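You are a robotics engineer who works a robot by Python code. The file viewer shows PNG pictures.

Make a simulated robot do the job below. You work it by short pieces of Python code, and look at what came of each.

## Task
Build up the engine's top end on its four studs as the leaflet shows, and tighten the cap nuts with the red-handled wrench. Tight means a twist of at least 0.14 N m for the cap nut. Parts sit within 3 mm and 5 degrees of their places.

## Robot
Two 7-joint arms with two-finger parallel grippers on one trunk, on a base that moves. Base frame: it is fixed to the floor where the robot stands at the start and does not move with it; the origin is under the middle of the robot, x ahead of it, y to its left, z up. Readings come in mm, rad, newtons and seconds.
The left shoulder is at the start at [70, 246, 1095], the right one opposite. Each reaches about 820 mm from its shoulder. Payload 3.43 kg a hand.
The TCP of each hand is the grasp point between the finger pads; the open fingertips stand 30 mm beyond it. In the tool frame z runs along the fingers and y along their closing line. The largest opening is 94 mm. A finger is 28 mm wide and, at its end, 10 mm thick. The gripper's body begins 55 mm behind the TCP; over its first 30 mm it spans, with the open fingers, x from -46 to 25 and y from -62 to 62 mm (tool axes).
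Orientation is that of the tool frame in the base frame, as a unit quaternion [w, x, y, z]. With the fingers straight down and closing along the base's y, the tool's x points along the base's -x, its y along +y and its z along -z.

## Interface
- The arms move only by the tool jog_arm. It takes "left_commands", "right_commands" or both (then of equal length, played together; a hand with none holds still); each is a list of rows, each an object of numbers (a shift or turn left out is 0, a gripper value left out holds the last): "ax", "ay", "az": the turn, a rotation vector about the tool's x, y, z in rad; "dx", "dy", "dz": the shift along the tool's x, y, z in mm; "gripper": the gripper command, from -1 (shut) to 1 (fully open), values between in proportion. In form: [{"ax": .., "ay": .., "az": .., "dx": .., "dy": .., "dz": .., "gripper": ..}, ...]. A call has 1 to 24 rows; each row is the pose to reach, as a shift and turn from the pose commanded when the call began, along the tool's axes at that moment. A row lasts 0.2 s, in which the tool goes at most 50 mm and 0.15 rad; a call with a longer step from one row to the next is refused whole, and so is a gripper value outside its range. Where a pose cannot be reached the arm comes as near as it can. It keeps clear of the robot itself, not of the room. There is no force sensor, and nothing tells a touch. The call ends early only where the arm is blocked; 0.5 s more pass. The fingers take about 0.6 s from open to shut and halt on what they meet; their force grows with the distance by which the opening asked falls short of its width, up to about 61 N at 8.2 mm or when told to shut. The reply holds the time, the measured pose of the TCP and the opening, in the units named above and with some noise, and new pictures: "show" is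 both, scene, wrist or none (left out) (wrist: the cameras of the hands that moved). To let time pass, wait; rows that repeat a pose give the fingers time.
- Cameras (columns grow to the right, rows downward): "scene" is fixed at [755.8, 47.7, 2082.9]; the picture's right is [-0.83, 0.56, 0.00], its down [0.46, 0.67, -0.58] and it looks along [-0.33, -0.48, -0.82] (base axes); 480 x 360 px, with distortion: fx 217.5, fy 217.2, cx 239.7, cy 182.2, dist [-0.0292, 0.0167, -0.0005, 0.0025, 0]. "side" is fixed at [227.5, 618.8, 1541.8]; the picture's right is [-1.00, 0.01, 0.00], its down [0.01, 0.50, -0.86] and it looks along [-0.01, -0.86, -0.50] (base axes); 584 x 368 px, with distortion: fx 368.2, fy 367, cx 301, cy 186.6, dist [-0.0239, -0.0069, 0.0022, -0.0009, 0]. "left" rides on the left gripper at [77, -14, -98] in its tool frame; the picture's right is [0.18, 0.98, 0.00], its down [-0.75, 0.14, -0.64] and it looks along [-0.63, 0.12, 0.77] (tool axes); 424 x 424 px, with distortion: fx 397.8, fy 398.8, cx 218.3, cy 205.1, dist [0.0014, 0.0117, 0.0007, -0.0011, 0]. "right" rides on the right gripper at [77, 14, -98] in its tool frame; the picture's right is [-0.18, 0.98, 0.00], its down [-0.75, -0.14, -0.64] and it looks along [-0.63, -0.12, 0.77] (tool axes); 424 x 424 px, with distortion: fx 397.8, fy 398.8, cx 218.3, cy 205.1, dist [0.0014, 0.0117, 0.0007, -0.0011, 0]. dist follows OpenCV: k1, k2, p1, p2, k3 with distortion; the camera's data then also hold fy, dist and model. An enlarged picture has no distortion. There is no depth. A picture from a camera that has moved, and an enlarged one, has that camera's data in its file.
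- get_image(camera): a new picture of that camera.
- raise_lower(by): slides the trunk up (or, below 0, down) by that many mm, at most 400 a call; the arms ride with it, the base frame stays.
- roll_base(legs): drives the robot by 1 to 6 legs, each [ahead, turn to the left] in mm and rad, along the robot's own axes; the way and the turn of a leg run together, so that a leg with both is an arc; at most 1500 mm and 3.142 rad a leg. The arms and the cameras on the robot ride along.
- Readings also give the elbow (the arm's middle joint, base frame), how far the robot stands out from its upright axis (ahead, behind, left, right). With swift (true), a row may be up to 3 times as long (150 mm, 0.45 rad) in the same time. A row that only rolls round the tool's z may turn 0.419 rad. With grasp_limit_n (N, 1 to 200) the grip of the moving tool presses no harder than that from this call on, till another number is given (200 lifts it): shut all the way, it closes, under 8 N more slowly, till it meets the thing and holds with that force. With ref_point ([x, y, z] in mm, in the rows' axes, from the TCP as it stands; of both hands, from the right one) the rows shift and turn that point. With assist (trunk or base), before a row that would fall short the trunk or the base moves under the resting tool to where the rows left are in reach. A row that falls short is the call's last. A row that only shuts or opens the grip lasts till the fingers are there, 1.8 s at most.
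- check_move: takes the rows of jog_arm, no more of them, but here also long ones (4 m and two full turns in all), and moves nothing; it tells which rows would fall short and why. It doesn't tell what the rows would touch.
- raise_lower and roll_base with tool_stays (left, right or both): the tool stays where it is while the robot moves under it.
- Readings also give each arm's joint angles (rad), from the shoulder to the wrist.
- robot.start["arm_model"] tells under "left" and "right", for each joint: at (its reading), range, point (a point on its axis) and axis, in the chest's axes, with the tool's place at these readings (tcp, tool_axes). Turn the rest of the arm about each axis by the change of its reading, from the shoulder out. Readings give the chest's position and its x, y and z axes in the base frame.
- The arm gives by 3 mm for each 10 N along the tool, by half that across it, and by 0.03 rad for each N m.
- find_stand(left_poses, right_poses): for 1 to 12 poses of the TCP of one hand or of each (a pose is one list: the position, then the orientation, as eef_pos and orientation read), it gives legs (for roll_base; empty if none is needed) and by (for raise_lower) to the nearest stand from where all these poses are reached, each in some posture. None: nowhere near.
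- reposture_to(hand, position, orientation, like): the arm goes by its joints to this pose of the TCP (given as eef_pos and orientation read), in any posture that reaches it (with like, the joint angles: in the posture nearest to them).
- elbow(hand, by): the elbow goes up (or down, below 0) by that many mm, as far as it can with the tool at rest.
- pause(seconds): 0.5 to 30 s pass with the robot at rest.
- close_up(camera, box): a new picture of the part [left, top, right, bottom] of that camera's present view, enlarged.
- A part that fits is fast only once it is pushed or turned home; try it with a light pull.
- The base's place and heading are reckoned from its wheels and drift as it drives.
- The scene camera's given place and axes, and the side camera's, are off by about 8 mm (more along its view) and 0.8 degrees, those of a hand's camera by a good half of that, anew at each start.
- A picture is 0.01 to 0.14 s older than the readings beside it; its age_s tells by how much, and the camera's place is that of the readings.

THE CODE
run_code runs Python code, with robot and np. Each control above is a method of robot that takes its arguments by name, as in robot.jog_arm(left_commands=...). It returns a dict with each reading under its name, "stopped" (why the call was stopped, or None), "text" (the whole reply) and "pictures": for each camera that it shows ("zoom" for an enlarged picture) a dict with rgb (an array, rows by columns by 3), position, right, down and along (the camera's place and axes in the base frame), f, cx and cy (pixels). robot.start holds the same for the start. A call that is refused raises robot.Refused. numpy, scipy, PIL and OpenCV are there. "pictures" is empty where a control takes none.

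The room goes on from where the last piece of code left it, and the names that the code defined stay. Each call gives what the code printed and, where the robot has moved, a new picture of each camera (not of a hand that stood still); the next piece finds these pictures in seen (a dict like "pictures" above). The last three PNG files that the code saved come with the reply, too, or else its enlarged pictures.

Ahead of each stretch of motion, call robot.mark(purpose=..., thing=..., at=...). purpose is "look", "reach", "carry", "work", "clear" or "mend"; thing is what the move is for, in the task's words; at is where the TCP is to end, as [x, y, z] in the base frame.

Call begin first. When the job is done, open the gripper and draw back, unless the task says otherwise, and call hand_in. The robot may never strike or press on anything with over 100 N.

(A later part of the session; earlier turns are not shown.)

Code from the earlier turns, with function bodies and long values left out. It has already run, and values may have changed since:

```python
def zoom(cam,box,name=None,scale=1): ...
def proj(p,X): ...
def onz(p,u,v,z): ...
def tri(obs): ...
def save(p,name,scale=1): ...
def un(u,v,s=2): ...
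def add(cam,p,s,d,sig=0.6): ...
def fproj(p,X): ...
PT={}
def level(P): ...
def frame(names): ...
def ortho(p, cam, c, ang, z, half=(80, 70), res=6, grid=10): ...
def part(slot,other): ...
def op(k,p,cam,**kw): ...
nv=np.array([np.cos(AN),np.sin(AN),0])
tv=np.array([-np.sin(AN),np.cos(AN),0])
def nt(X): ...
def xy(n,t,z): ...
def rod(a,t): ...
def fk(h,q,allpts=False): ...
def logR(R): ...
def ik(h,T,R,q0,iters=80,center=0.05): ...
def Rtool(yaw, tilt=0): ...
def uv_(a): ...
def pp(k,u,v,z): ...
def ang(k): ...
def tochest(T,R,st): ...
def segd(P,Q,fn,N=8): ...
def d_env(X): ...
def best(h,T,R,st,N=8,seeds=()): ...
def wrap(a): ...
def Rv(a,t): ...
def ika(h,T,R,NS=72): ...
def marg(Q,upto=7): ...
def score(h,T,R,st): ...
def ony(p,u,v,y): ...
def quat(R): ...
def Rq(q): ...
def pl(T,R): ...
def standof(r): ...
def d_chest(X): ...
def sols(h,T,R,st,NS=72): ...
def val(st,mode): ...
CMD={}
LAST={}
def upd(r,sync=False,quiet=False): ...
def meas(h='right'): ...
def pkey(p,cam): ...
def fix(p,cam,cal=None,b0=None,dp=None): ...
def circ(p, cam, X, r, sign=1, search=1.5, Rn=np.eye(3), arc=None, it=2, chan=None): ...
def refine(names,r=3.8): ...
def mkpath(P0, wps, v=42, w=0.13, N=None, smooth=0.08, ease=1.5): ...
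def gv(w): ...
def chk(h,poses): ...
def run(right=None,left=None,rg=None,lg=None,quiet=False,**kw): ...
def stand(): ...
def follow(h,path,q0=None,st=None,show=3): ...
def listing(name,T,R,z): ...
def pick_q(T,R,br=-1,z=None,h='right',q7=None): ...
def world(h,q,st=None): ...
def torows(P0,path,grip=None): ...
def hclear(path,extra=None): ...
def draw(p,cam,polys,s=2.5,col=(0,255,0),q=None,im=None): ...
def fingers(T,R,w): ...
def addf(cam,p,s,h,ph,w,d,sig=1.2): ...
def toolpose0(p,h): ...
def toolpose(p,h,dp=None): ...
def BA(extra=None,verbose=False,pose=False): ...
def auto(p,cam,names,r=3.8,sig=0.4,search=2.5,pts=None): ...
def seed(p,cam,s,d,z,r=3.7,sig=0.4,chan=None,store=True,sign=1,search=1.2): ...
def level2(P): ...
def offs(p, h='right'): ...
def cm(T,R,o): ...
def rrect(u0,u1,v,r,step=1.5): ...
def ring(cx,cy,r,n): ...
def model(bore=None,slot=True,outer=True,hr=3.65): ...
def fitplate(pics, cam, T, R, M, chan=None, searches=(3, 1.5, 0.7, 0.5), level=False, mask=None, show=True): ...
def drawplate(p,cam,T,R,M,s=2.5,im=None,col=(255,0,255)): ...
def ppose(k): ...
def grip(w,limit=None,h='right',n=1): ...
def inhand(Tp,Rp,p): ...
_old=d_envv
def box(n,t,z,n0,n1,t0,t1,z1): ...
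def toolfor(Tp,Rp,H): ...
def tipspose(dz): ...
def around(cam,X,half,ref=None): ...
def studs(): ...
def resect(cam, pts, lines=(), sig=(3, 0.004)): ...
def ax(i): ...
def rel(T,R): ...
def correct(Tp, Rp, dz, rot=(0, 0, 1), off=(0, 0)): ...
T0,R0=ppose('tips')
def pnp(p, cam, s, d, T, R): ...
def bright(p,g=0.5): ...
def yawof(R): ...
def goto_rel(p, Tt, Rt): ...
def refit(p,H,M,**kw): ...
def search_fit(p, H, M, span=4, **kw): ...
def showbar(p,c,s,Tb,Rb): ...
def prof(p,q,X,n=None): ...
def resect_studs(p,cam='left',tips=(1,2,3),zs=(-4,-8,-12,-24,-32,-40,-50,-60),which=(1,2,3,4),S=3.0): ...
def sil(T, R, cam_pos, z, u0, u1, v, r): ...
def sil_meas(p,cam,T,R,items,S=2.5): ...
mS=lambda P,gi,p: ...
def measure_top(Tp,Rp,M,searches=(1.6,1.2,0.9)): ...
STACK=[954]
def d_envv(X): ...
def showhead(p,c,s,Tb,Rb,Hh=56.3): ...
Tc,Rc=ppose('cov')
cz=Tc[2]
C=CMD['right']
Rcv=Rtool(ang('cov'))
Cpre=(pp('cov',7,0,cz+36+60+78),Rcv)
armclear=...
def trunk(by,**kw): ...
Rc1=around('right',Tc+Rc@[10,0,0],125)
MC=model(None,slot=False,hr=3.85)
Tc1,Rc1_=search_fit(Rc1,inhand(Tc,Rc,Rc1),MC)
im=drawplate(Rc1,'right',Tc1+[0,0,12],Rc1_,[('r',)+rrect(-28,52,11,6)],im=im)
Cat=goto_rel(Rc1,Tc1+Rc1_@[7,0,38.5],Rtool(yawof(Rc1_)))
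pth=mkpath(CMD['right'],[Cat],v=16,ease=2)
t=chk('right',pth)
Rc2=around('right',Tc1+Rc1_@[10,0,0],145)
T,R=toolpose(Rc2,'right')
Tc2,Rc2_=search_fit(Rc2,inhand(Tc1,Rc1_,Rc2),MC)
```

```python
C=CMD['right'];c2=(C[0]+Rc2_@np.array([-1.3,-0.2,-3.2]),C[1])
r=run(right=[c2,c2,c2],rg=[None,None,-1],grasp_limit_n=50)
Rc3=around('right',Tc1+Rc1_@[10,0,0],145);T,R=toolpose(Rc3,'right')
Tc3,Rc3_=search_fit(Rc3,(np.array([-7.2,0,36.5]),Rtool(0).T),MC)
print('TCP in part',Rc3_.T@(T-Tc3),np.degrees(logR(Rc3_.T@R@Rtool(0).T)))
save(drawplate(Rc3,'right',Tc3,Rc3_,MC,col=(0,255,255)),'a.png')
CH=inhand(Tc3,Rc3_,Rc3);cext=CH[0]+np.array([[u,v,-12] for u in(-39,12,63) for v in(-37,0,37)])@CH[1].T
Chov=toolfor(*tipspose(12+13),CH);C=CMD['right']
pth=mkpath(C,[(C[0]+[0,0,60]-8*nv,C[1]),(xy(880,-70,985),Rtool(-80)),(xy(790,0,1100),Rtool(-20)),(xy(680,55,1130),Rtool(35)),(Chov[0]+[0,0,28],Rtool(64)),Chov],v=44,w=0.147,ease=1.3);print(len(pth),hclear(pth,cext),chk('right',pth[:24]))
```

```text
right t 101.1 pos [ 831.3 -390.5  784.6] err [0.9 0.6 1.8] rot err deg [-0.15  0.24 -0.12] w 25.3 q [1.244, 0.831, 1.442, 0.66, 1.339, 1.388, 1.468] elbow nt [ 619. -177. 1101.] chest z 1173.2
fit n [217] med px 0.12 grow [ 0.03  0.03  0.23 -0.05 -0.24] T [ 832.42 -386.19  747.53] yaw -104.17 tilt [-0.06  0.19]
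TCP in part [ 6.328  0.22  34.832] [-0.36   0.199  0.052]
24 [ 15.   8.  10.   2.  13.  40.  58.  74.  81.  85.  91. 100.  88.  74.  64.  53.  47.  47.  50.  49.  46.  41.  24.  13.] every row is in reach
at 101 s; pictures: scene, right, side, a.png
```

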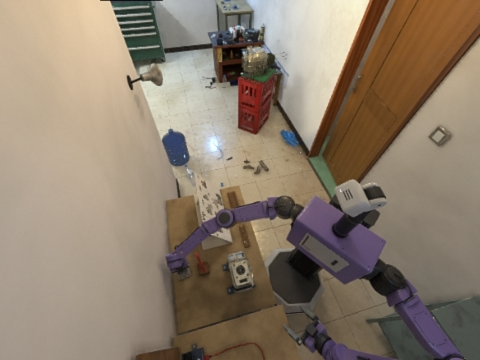

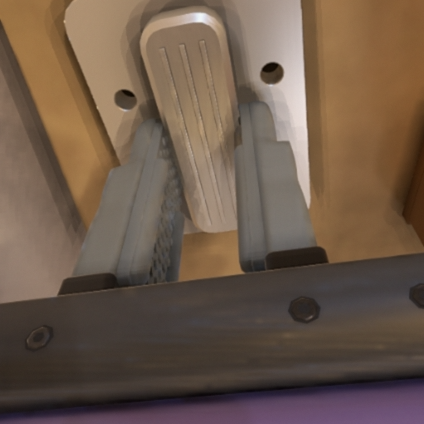

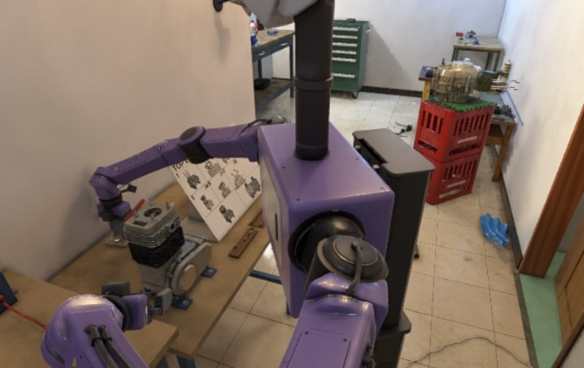

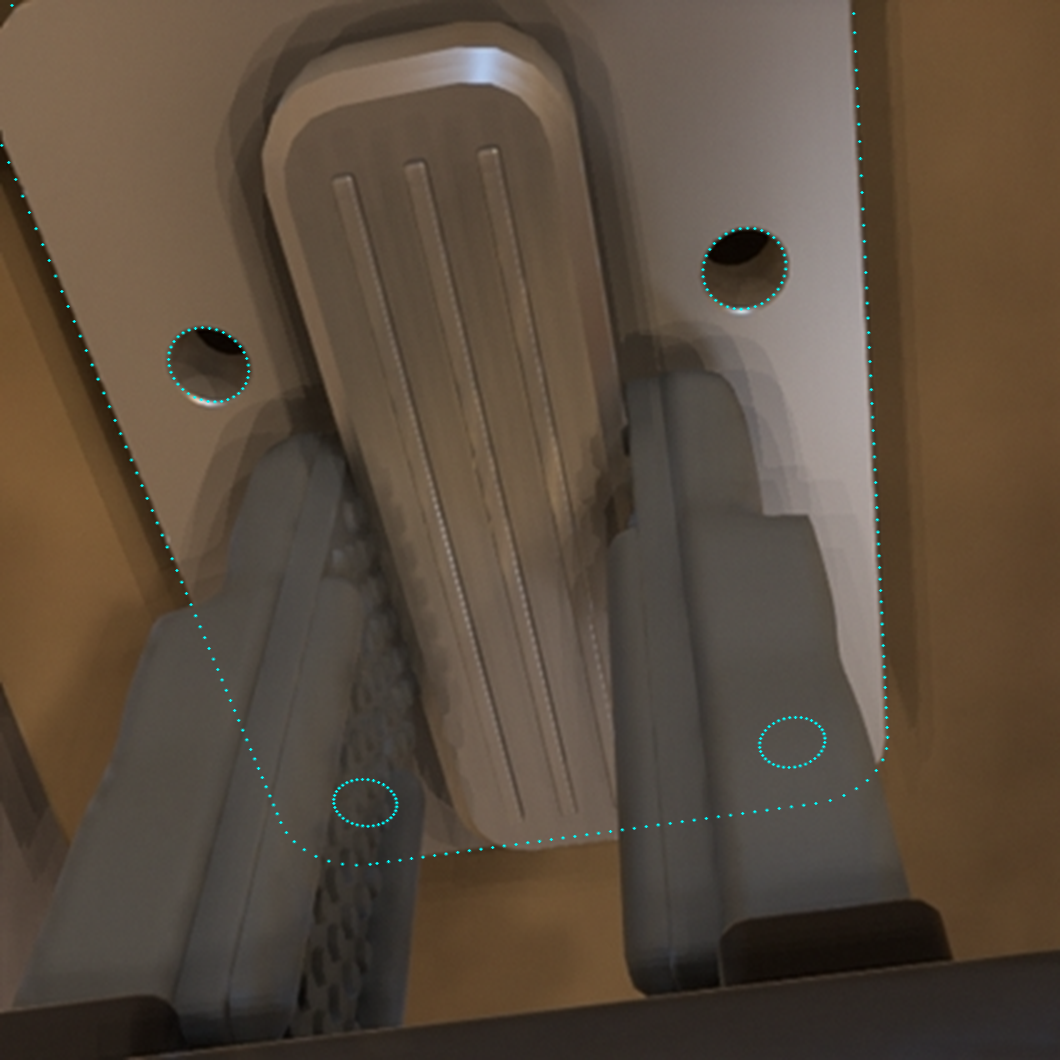

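```python
print(nt(PT['w1']),nt(PT['w2']))
def d_envv(X):
    n=X@nv;t=X@tv;z=X[...,2]
    L=[_old(X),box(n,t,z,535,660,-90,135,888),box(n,t,z,765,830,-95,-28,790),box(n,t,z,495,530,-280,-130,768),box(n,t,z,553,661,-35,135,STACK[0])]
    if WRENCH_HOME[0]: L.append(box(n,t,z,777,818,-120,-5,906))
    return np.minimum.reduce(L)
WRENCH_HOME=[True]
pth=mkpath(C,[(C[0]+[0,0,95]-4*nv,Rtool(-101)),(xy(890,-75,985),Rtool(-83)),(xy(790,0,1105),Rtool(-20)),(xy(680,55,1130),Rtool(35)),(Chov[0]+[0,0,28],Rtool(64)),Chov],v=47,w=0.148,ease=1.0);print(len(pth),hclear(pth,cext));t=chk('right',pth[:24]);print(t)
robot.mark(purpose='carry',thing='head cover',at=toolfor(*tipspose(-7.5),CH)[0].tolist())
if t.startswith('every') and len(pth)<=24 and hclear(pth,cext)[1:-1].min()>14:
    r=run(right=pth)
    Rc4=around('right',T0+[0,0,25]+10*tv,145)
    Tc4,Rc4_=search_fit(Rc4,CH,MC,span=1.2);H2=inhand(Tc4,Rc4_,Rc4);print(H2[0]-CH[0],np.degrees(logR(H2[1]@CH[1].T)));rel(Tc4,Rc4_)
    MCs=model(None,slot=False,hr=3.9,outer=False)
    Lc=around('left',pp('tips',10,0,1040),70);Dc=around('side',pp('tips',10,0,1045),31);Sc=around('scene',pp('tips',10,0,1050),30)
    resect_studs(Lc,zs=(-4,-7,-10,-13,-16),tips=(1,2,3,4))
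    save(showhead(Lc,'left',2.5,Tc4,Rc4_,12),'a.png');save(showhead(Dc,'side',2,Tc4,Rc4_,12),'b.png');save(showhead(Sc,'scene',2,Tc4,Rc4_,12),'c.png')
```

```text
[ 809.886 -112.554  900.26 ] [783.116  -7.912 898.432]
24 [17. 19. 23. 22. 30. 47. 64. 75. 78. 83. 90. 95. 88. 75. 65. 56. 49. 48. 50. 50. 47. 42. 26. 13.]
every row is in reach
right t 106.5 pos [ 592.3 -143.4 1092.4] err [-0.3  1.   1.3] rot err deg [ 0.09 -0.02  0.07] w 25.3 q [2.147, 1.134, 1.302, 2.169, 1.227, 2.028, -0.649] elbow nt [ 587. -263. 1245.] chest z 1170.2
fit n [241] med px 0.18 grow [ 0.25  0.04 -0.21  0.03 -0.33] T [ 591.31 -148.98 1057.83] yaw 70.01 tilt [ 0.03 -0.06]
[-0.032  0.154 -0.036] [ 0.12   0.015 -0.076]
part in stud frame u,v,z [ 1.53 -0.13 26.6 ] rot deg [ 0.05 -0.04  0.08]
resect left [-0.88  1.3  -1.1 ] [ 0.01 -0.03 -0.08] res 0.33
resect left [-1.07  1.2  -1.24] [-0.01 -0.02 -0.06] res 0.28
at 107 s; pictures: scene, right, side, a.png, b.png, c.png
```

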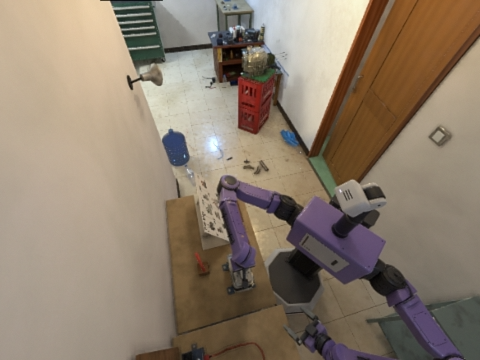

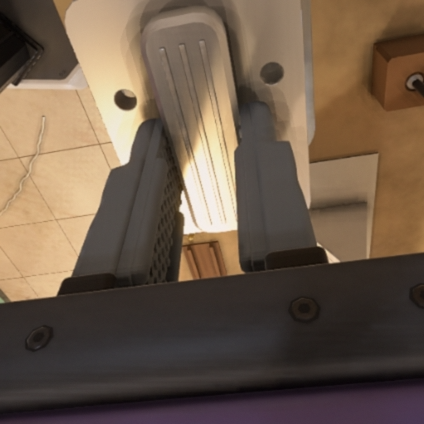

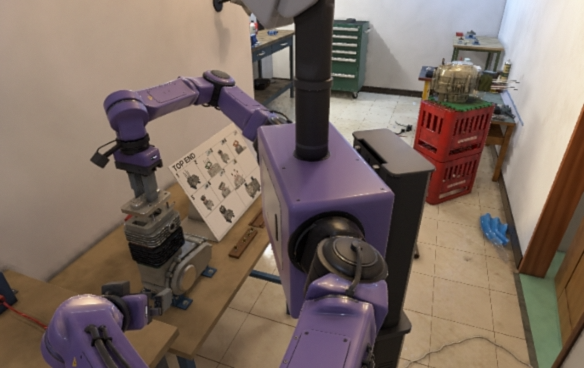

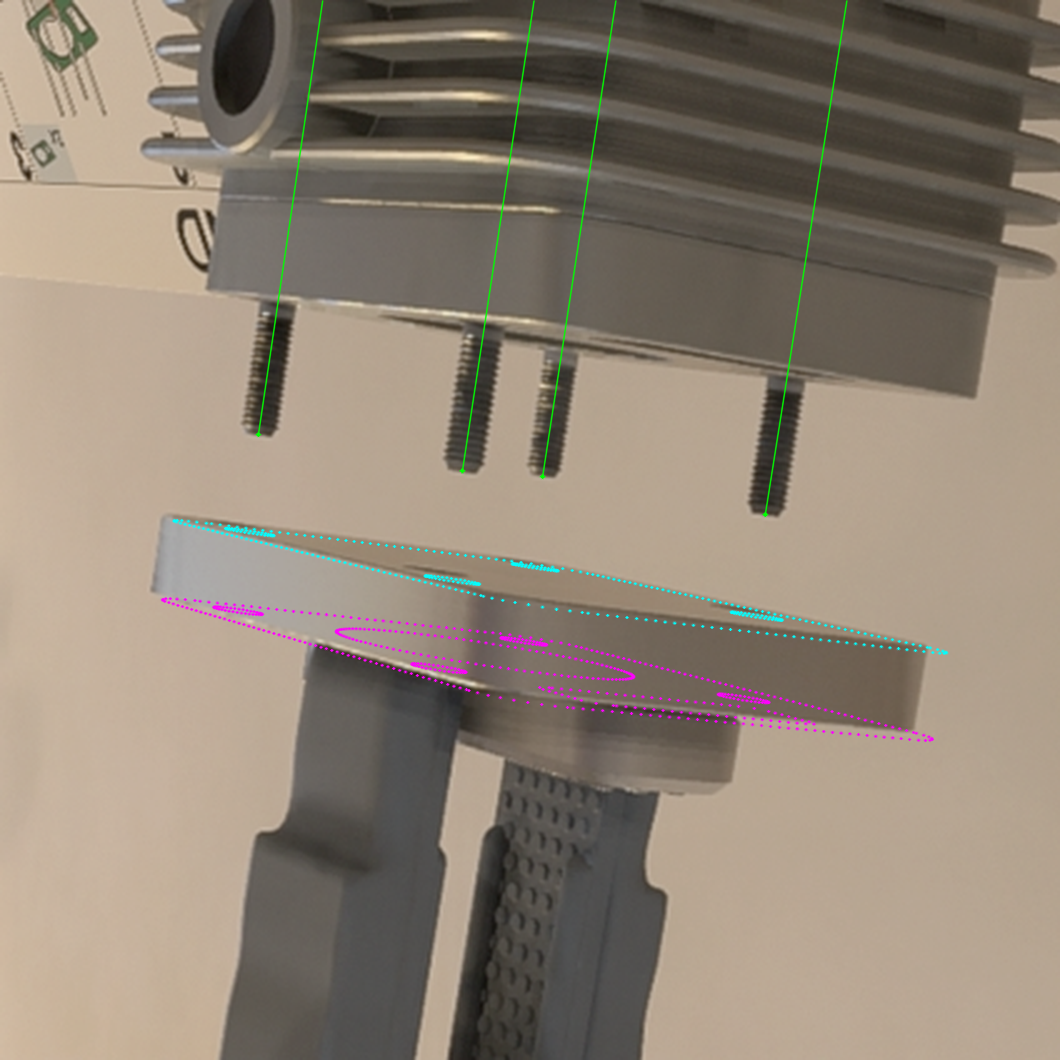

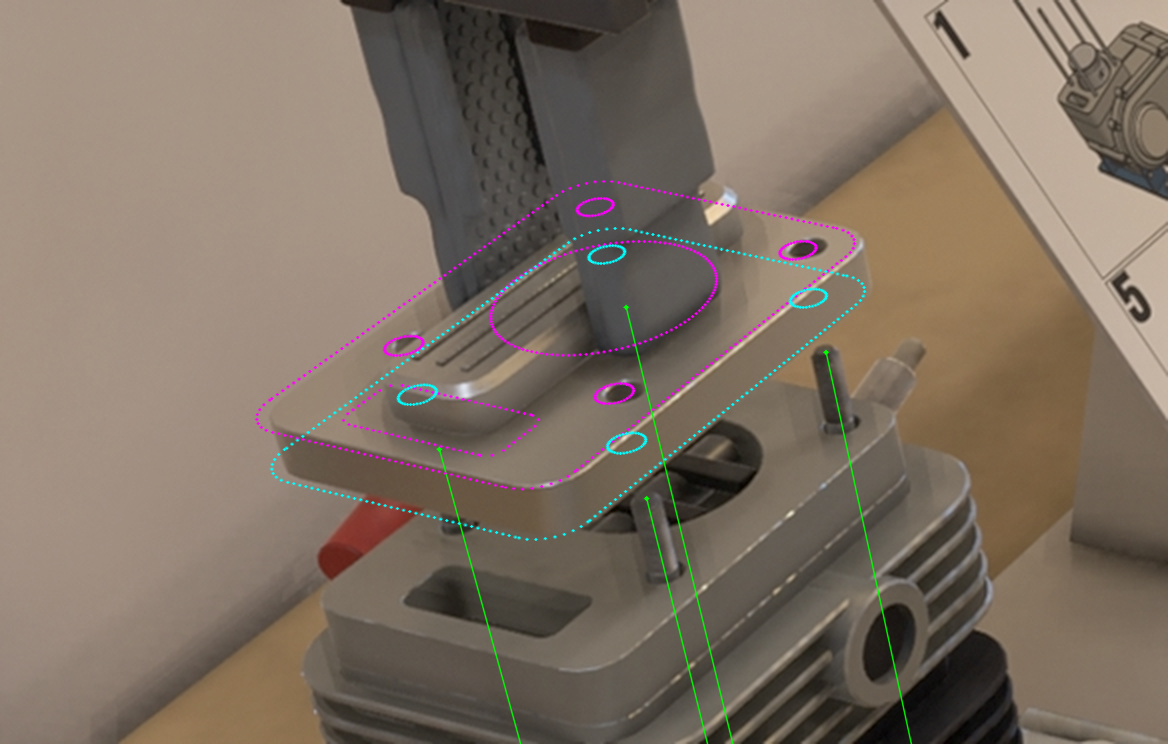

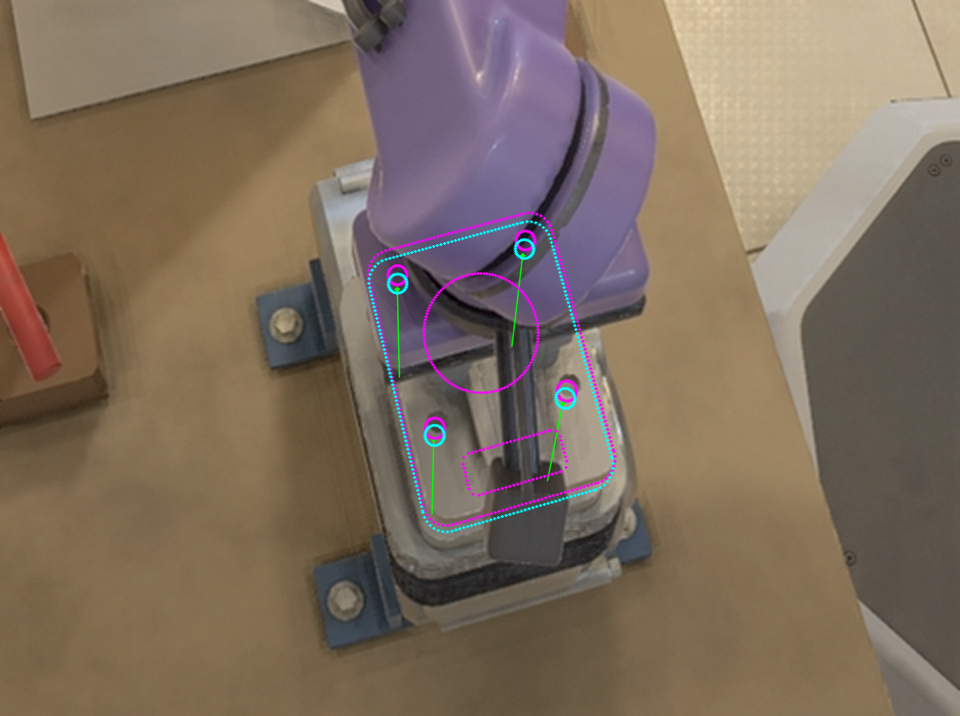

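```python
MCs=model(None,slot=False,hr=3.95,outer=False)+[('out',)+rrect(-39.1,63.1,37.0,10)]
Tx,Rx,Dc,Sc=measure_top(Tc4+R0@[-2.7,0.6,-0.8],Rc4_,MCs,searches=(1.6,1.2,0.9))
cit=[(z,-39.3,63.3,37.2,9) for z in (-3,-6,-9)]
print([(it[0],side,round(o,2)) for it,side,o,gm in sil_meas(Lc,'left',Tx,Rx,cit,S=2.0)])
def showcov(p,c,s,Tb,Rb):
    im=draw(p,c,studs(),s);im=drawplate(p,c,Tb,Rb,MCs,s=s,im=im)
    return drawplate(p,c,Tb-Rb[:,2]*12,Rb,MCs,s=s,im=im,col=(0,255,255))
save(showcov(Lc,'left',2.5,Tx,Rx),'a.png');save(showcov(Dc,'side',2,Tx,Rx),'b.png');save(drawplate(Sc,'scene',Tx,Rx,MCs,3),'c.png')
```

```text
fit n [321, 277] med px 0.19 grow [-0.24 -0.05 -0.17 -0.67  0.14] T [ 589.65 -150.24 1057.47] yaw 69.91 tilt [-0.    0.17]
part in stud frame u,v,z [-0.22  0.99 26.24] rot deg [-0.06  0.16 -0.02]
[(-3, 0, np.float64(-0.15)), (-3, 1, np.float64(-0.7)), (-6, 0, np.float64(0.0)), (-6, 1, np.float64(-0.7)), (-9, 0, np.float64(-0.15)), (-9, 1, np.float64(-0.65))]
at 107 s; pictures: a.png, b.png, c.png
```

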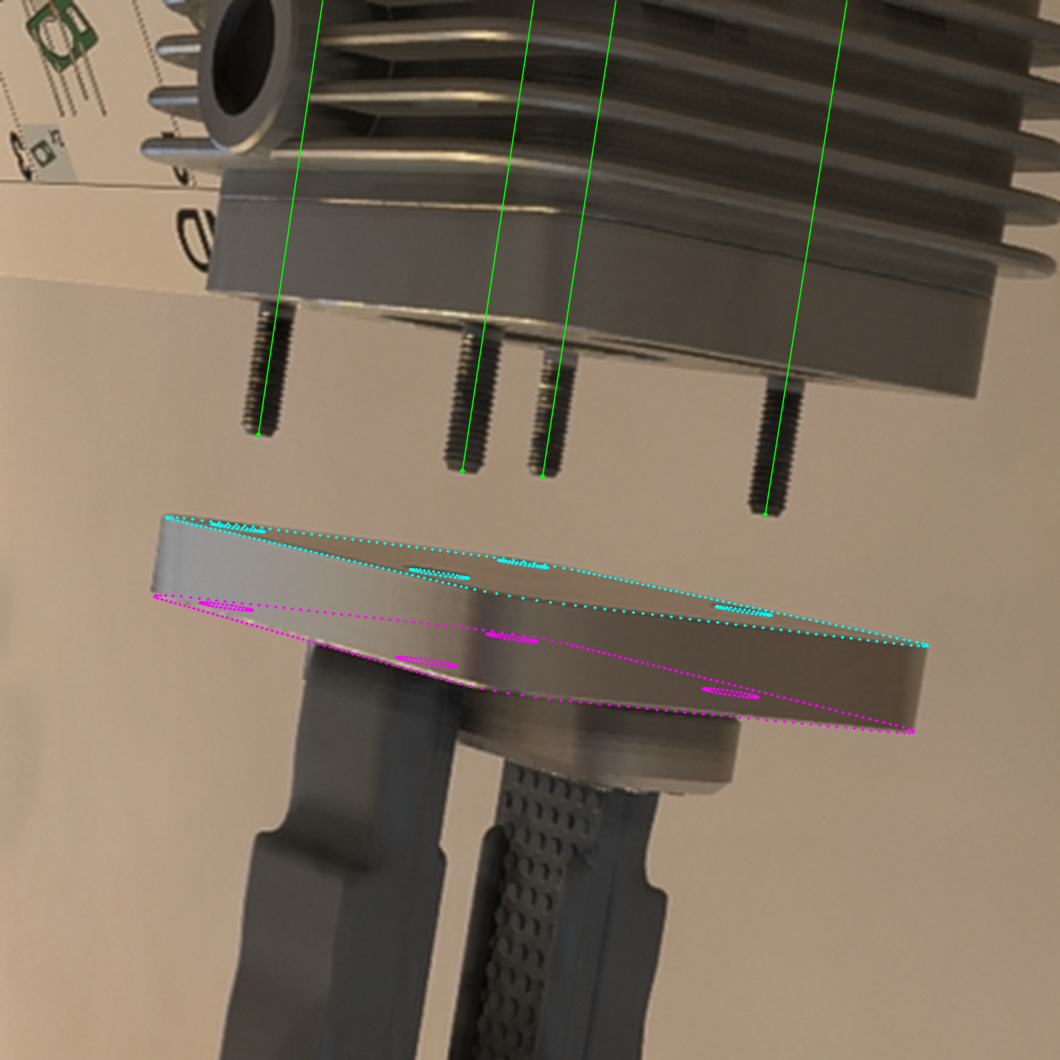

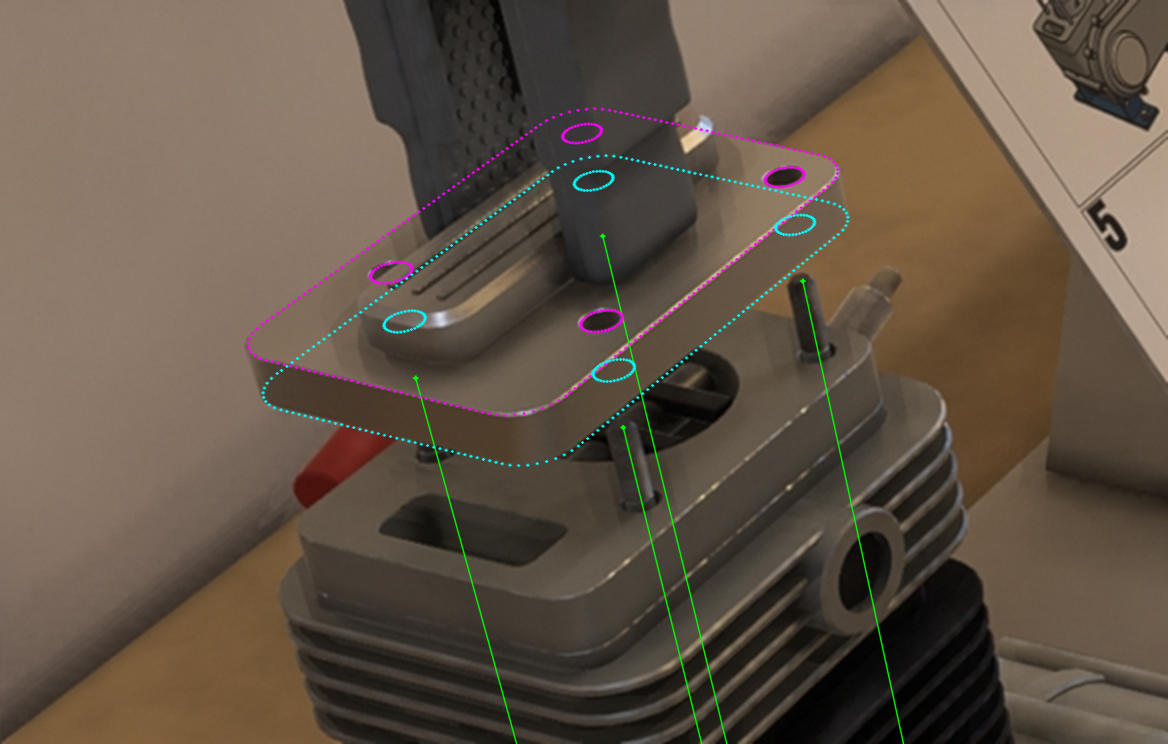

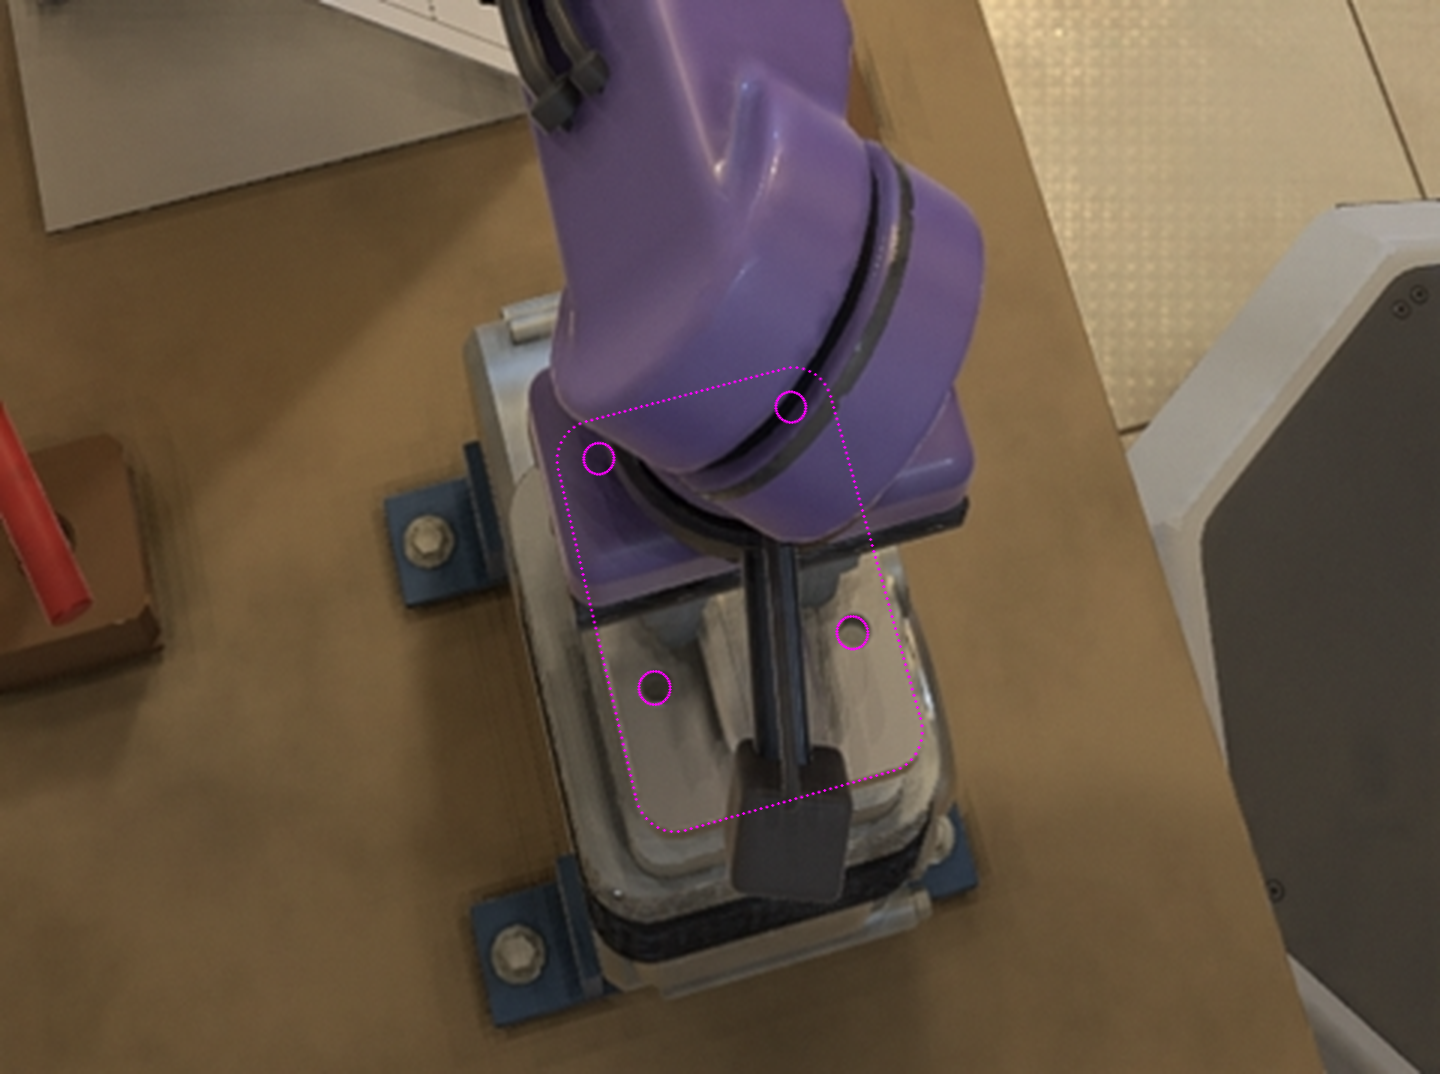

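```python
C=CMD['right'];d=R0@np.array([0.3,-1.0,0])
r=run(right=[(C[0]+d-[0,0,z],C[1]) for z in (3,8,11)])
Tx,Rx,Dc,Sc=measure_top(*tipspose(15.2),MCs,searches=(2.0,1.5,1.2,0.9))
Lc=around('left',pp('tips',10,0,1035),70);resect_studs(Lc,zs=(-4,-7,-10,-13,-16),tips=(1,2,3,4))
print([(it[0],side,round(o,2)) for it,side,o,gm in sil_meas(Lc,'left',Tx,Rx,cit,S=2.0)])
save(showcov(Lc,'left',2.5,Tx,Rx),'a.png')
```

```text
right t 107.5 pos [ 594.1 -143.  1081.3] err [0.4 1.4 1.2] rot err deg [ 0.09 -0.02 -0.02] w 25.3 q [2.126, 1.14, 1.292, 2.176, 1.216, 2.0, -0.634] elbow nt [ 587. -266. 1241.] chest z 1170.2
fit n [320, 276] med px 0.18 grow [-0.33 -0.06 -0.07 -0.05  0.1 ] T [ 591.02 -150.38 1046.14] yaw 69.91 tilt [-0.    0.23]
part in stud frame u,v,z [ 0.12 -0.34 14.91] rot deg [-0.08  0.21 -0.02]
resect left [-0.62  1.61 -0.85] [-0.04 -0.02 -0.06] res 0.29
resect left [-0.53  1.61 -0.69] [-0.02 -0.02 -0.07] res 0.27
[(-3, 0, np.float64(-0.05)), (-3, 1, np.float64(-0.55)), (-6, 0, np.float64(-0.15)), (-6, 1, np.float64(-0.55)), (-9, 0, np.float64(0.0)), (-9, 1, np.float64(-0.6))]
at 107 s; pictures: scene, right, side, a.png
```

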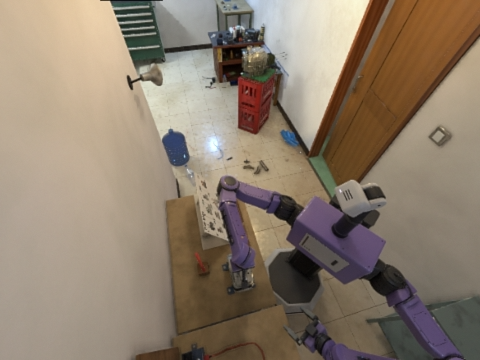

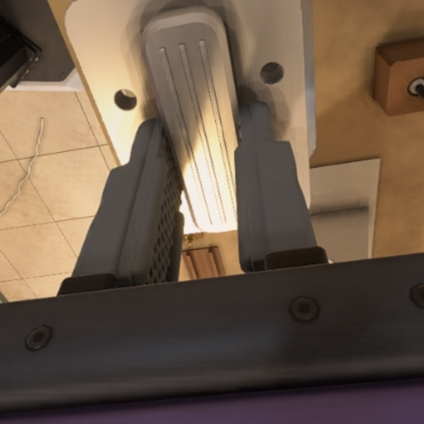

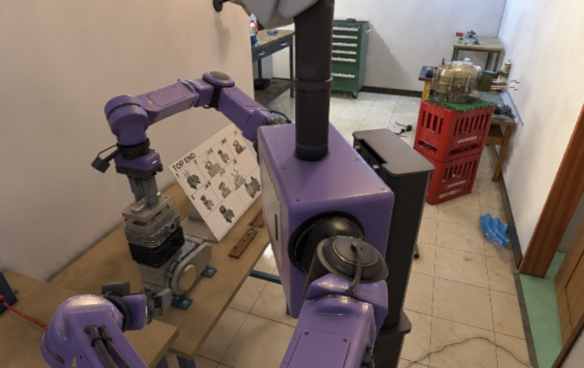

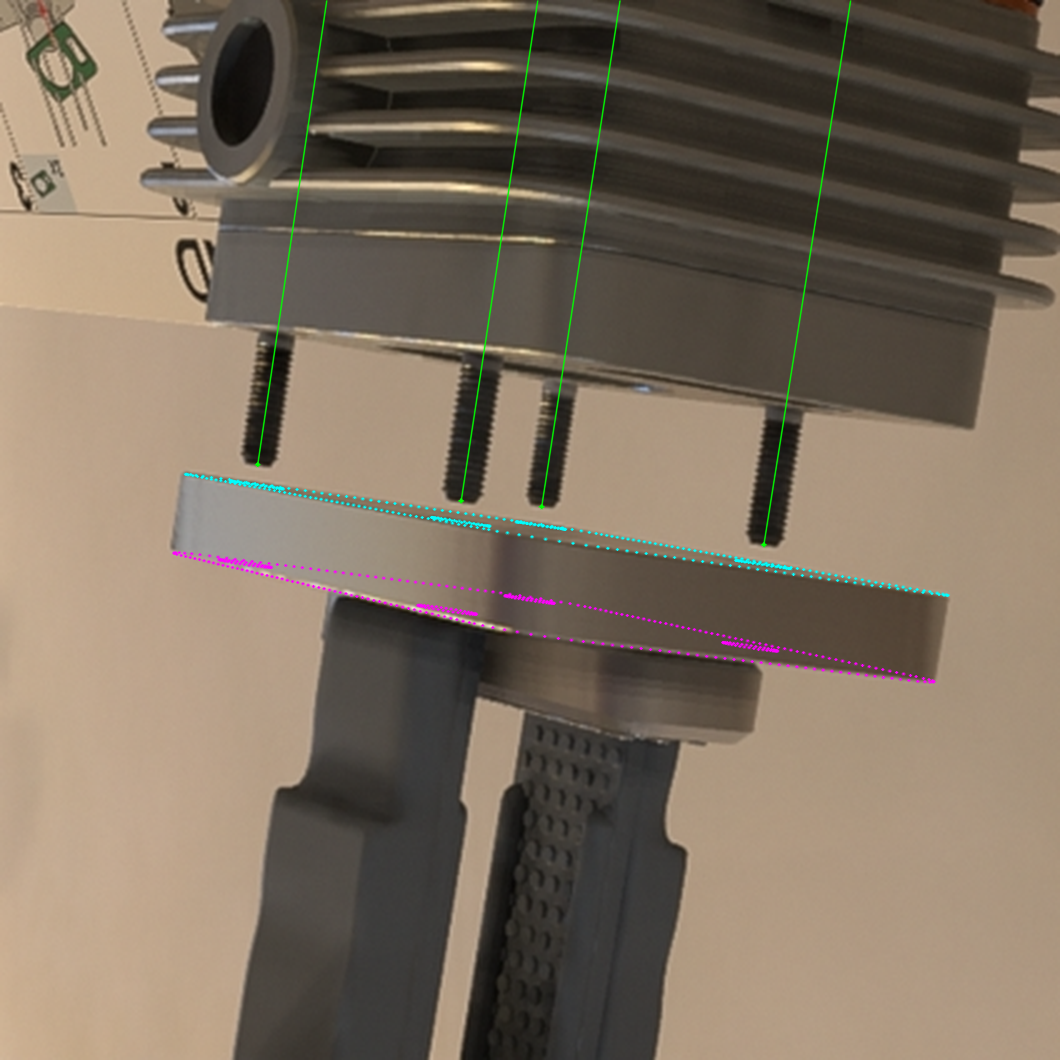

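```python
C=CMD['right']
r=run(right=[(C[0]-[0,0,z],C[1]) for z in (1.5,4,8,13,18,22,24)])
Tx,Rx,Dc,Sc=measure_top(*tipspose(-7.6),MCs,searches=(2.0,1.5,1.2,0.9))
Lc=around('left',pp('tips',10,0,1020),70);save(Lc,'a.png',2.5)
```

```text
right t 109.1 pos [ 594.2 -144.1 1059.3] err [0.5 0.3 3.2] rot err deg [ 0.19  0.04 -0.02] w 25.3 q [2.084, 1.154, 1.267, 2.197, 1.197, 1.937, -0.6] elbow nt [ 589. -267. 1236.] chest z 1170.3
fit n [328, 286] med px 0.19 grow [-0.06 -0.04 -0.12 -0.99  0.19] T [ 591.67 -151.2  1023.38] yaw 69.93 tilt [-0.  0.]
part in stud frame u,v,z [-0.43 -1.24 -7.85] rot deg [-0.    0.    0.01]
at 109 s; pictures: scene, right, side, a.png
```

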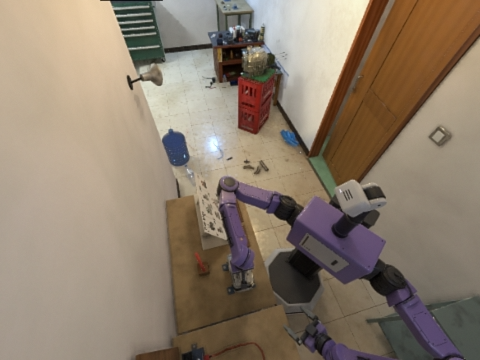

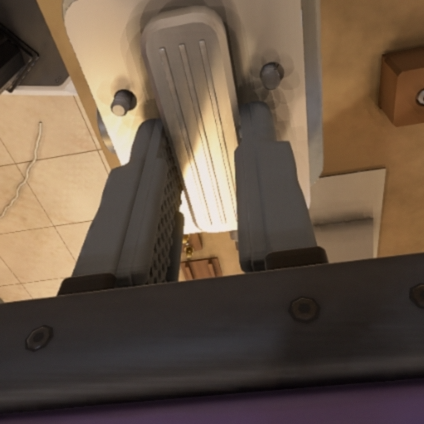

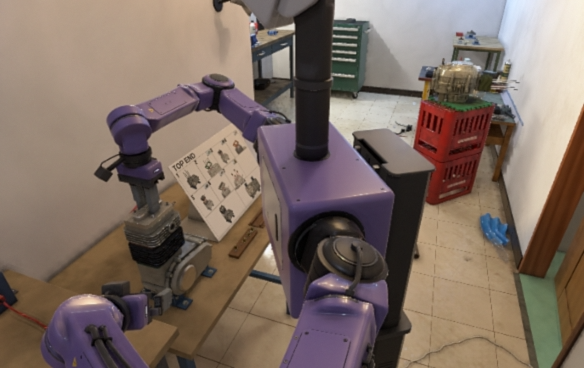

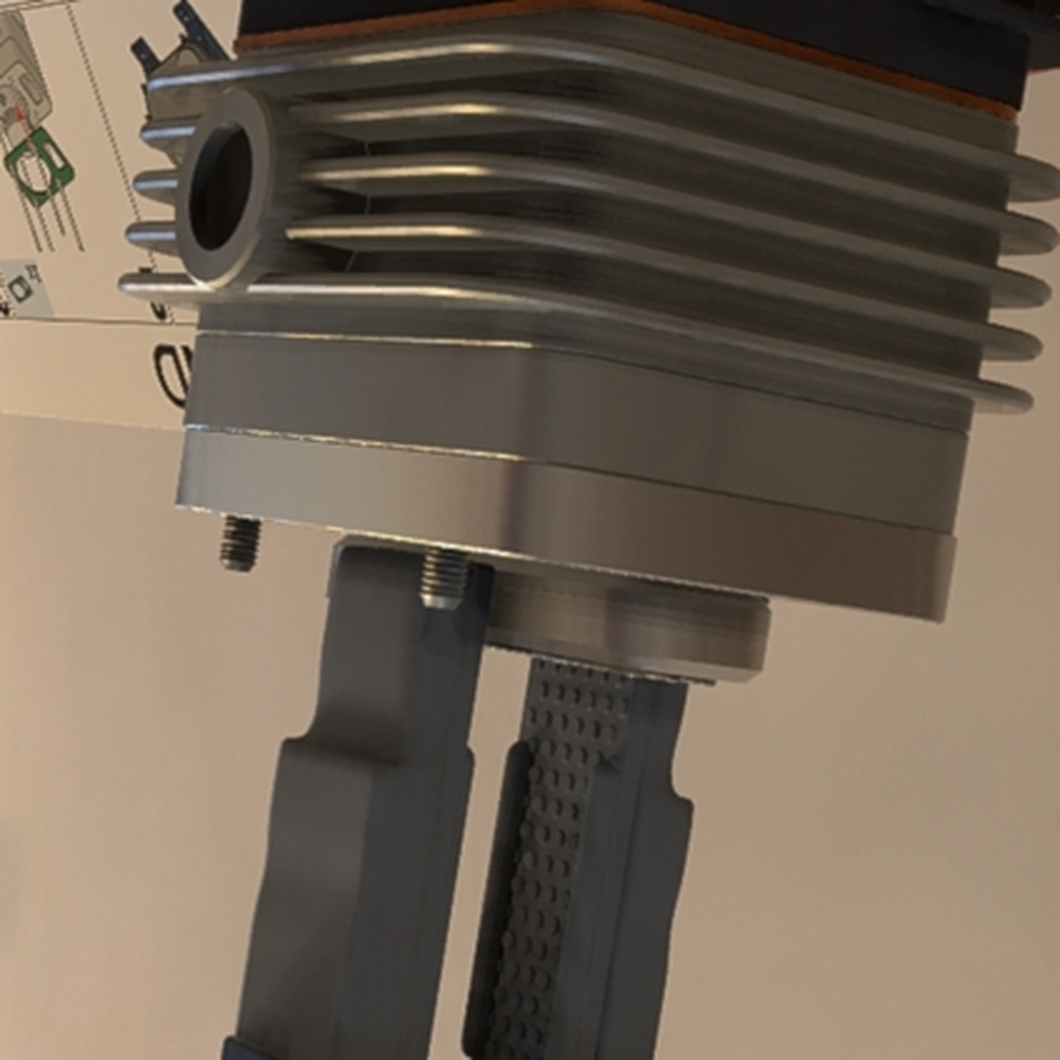

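```python
C=CMD['right']
robot.mark(purpose='clear',thing='head cover',at=(C[0]+[0,0,82]).tolist())
c2=(C[0]+[0,0,1.5],C[1])
r=run(right=[c2],rg=[gv(34)])
r=trunk(82)
STACK[0]=1036
Tx,Rx,Dc,Sc=measure_top(*tipspose(-7.8),MCs,searches=(2.0,1.5,1.2,0.9));COV=(Tx,Rx)
# nut sizes from the pictures already taken
outs=[]
for n in ('n1','n2','n3','n4'):
    print(n,PT[n].round(1),nt(PT[n]).round(1))
print(PT['p1'],PT['p4'])
N1=around('scene',PT['n3'],15);save(N1,'a.png',2.5)
N2=around('left',pp('tips',0,0,1030),50);save(N2,'b.png',2.5)
N3=around('right',pp('tips',0,0,1030),130);save(N3,'c.png',2.5)
```

```text
right t 109.8 pos [ 595.3 -143.7 1058.2] err [1.6 0.7 0.6] rot err deg [-0.29  0.13  0.07] w 34.0 q [2.084, 1.147, 1.265, 2.192, 1.197, 1.944, -0.602] elbow nt [ 591. -264. 1233.] chest z 1170.2
left [ 517.5  154.2 1114.7] [ 0.4 -3.4 -0.3]
right [ 595.1 -143.5 1138.9] [ 1.4  0.9 -0.7]
chest 1170.2 1252.5 None
fit n [350, 273] med px 0.19 grow [-0.01  0.   -0.02  0.13  0.12] T [ 591.33 -150.77 1023.54] yaw 69.85 tilt [0. 0.]
part in stud frame u,v,z [-0.15 -0.77 -7.69] rot deg [ 0.    0.   -0.08]
n1 [ 385.1 -420.7  759.6] [ 505.7 -263.6  759.6]
n2 [ 395.5 -393.2  759.7] [ 506.2 -234.2  759.7]
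n3 [ 404.7 -360.5  759.7] [ 503.6 -200.3  759.7]
n4 [ 428.5 -323.9  759.2] [ 513.5 -157.8  759.2]
[ 389.697 -408.492  750.635] [ 425.951 -309.327  750.599]
at 111 s; pictures: scene, right, left, side, a.png, b.png, c.png
```

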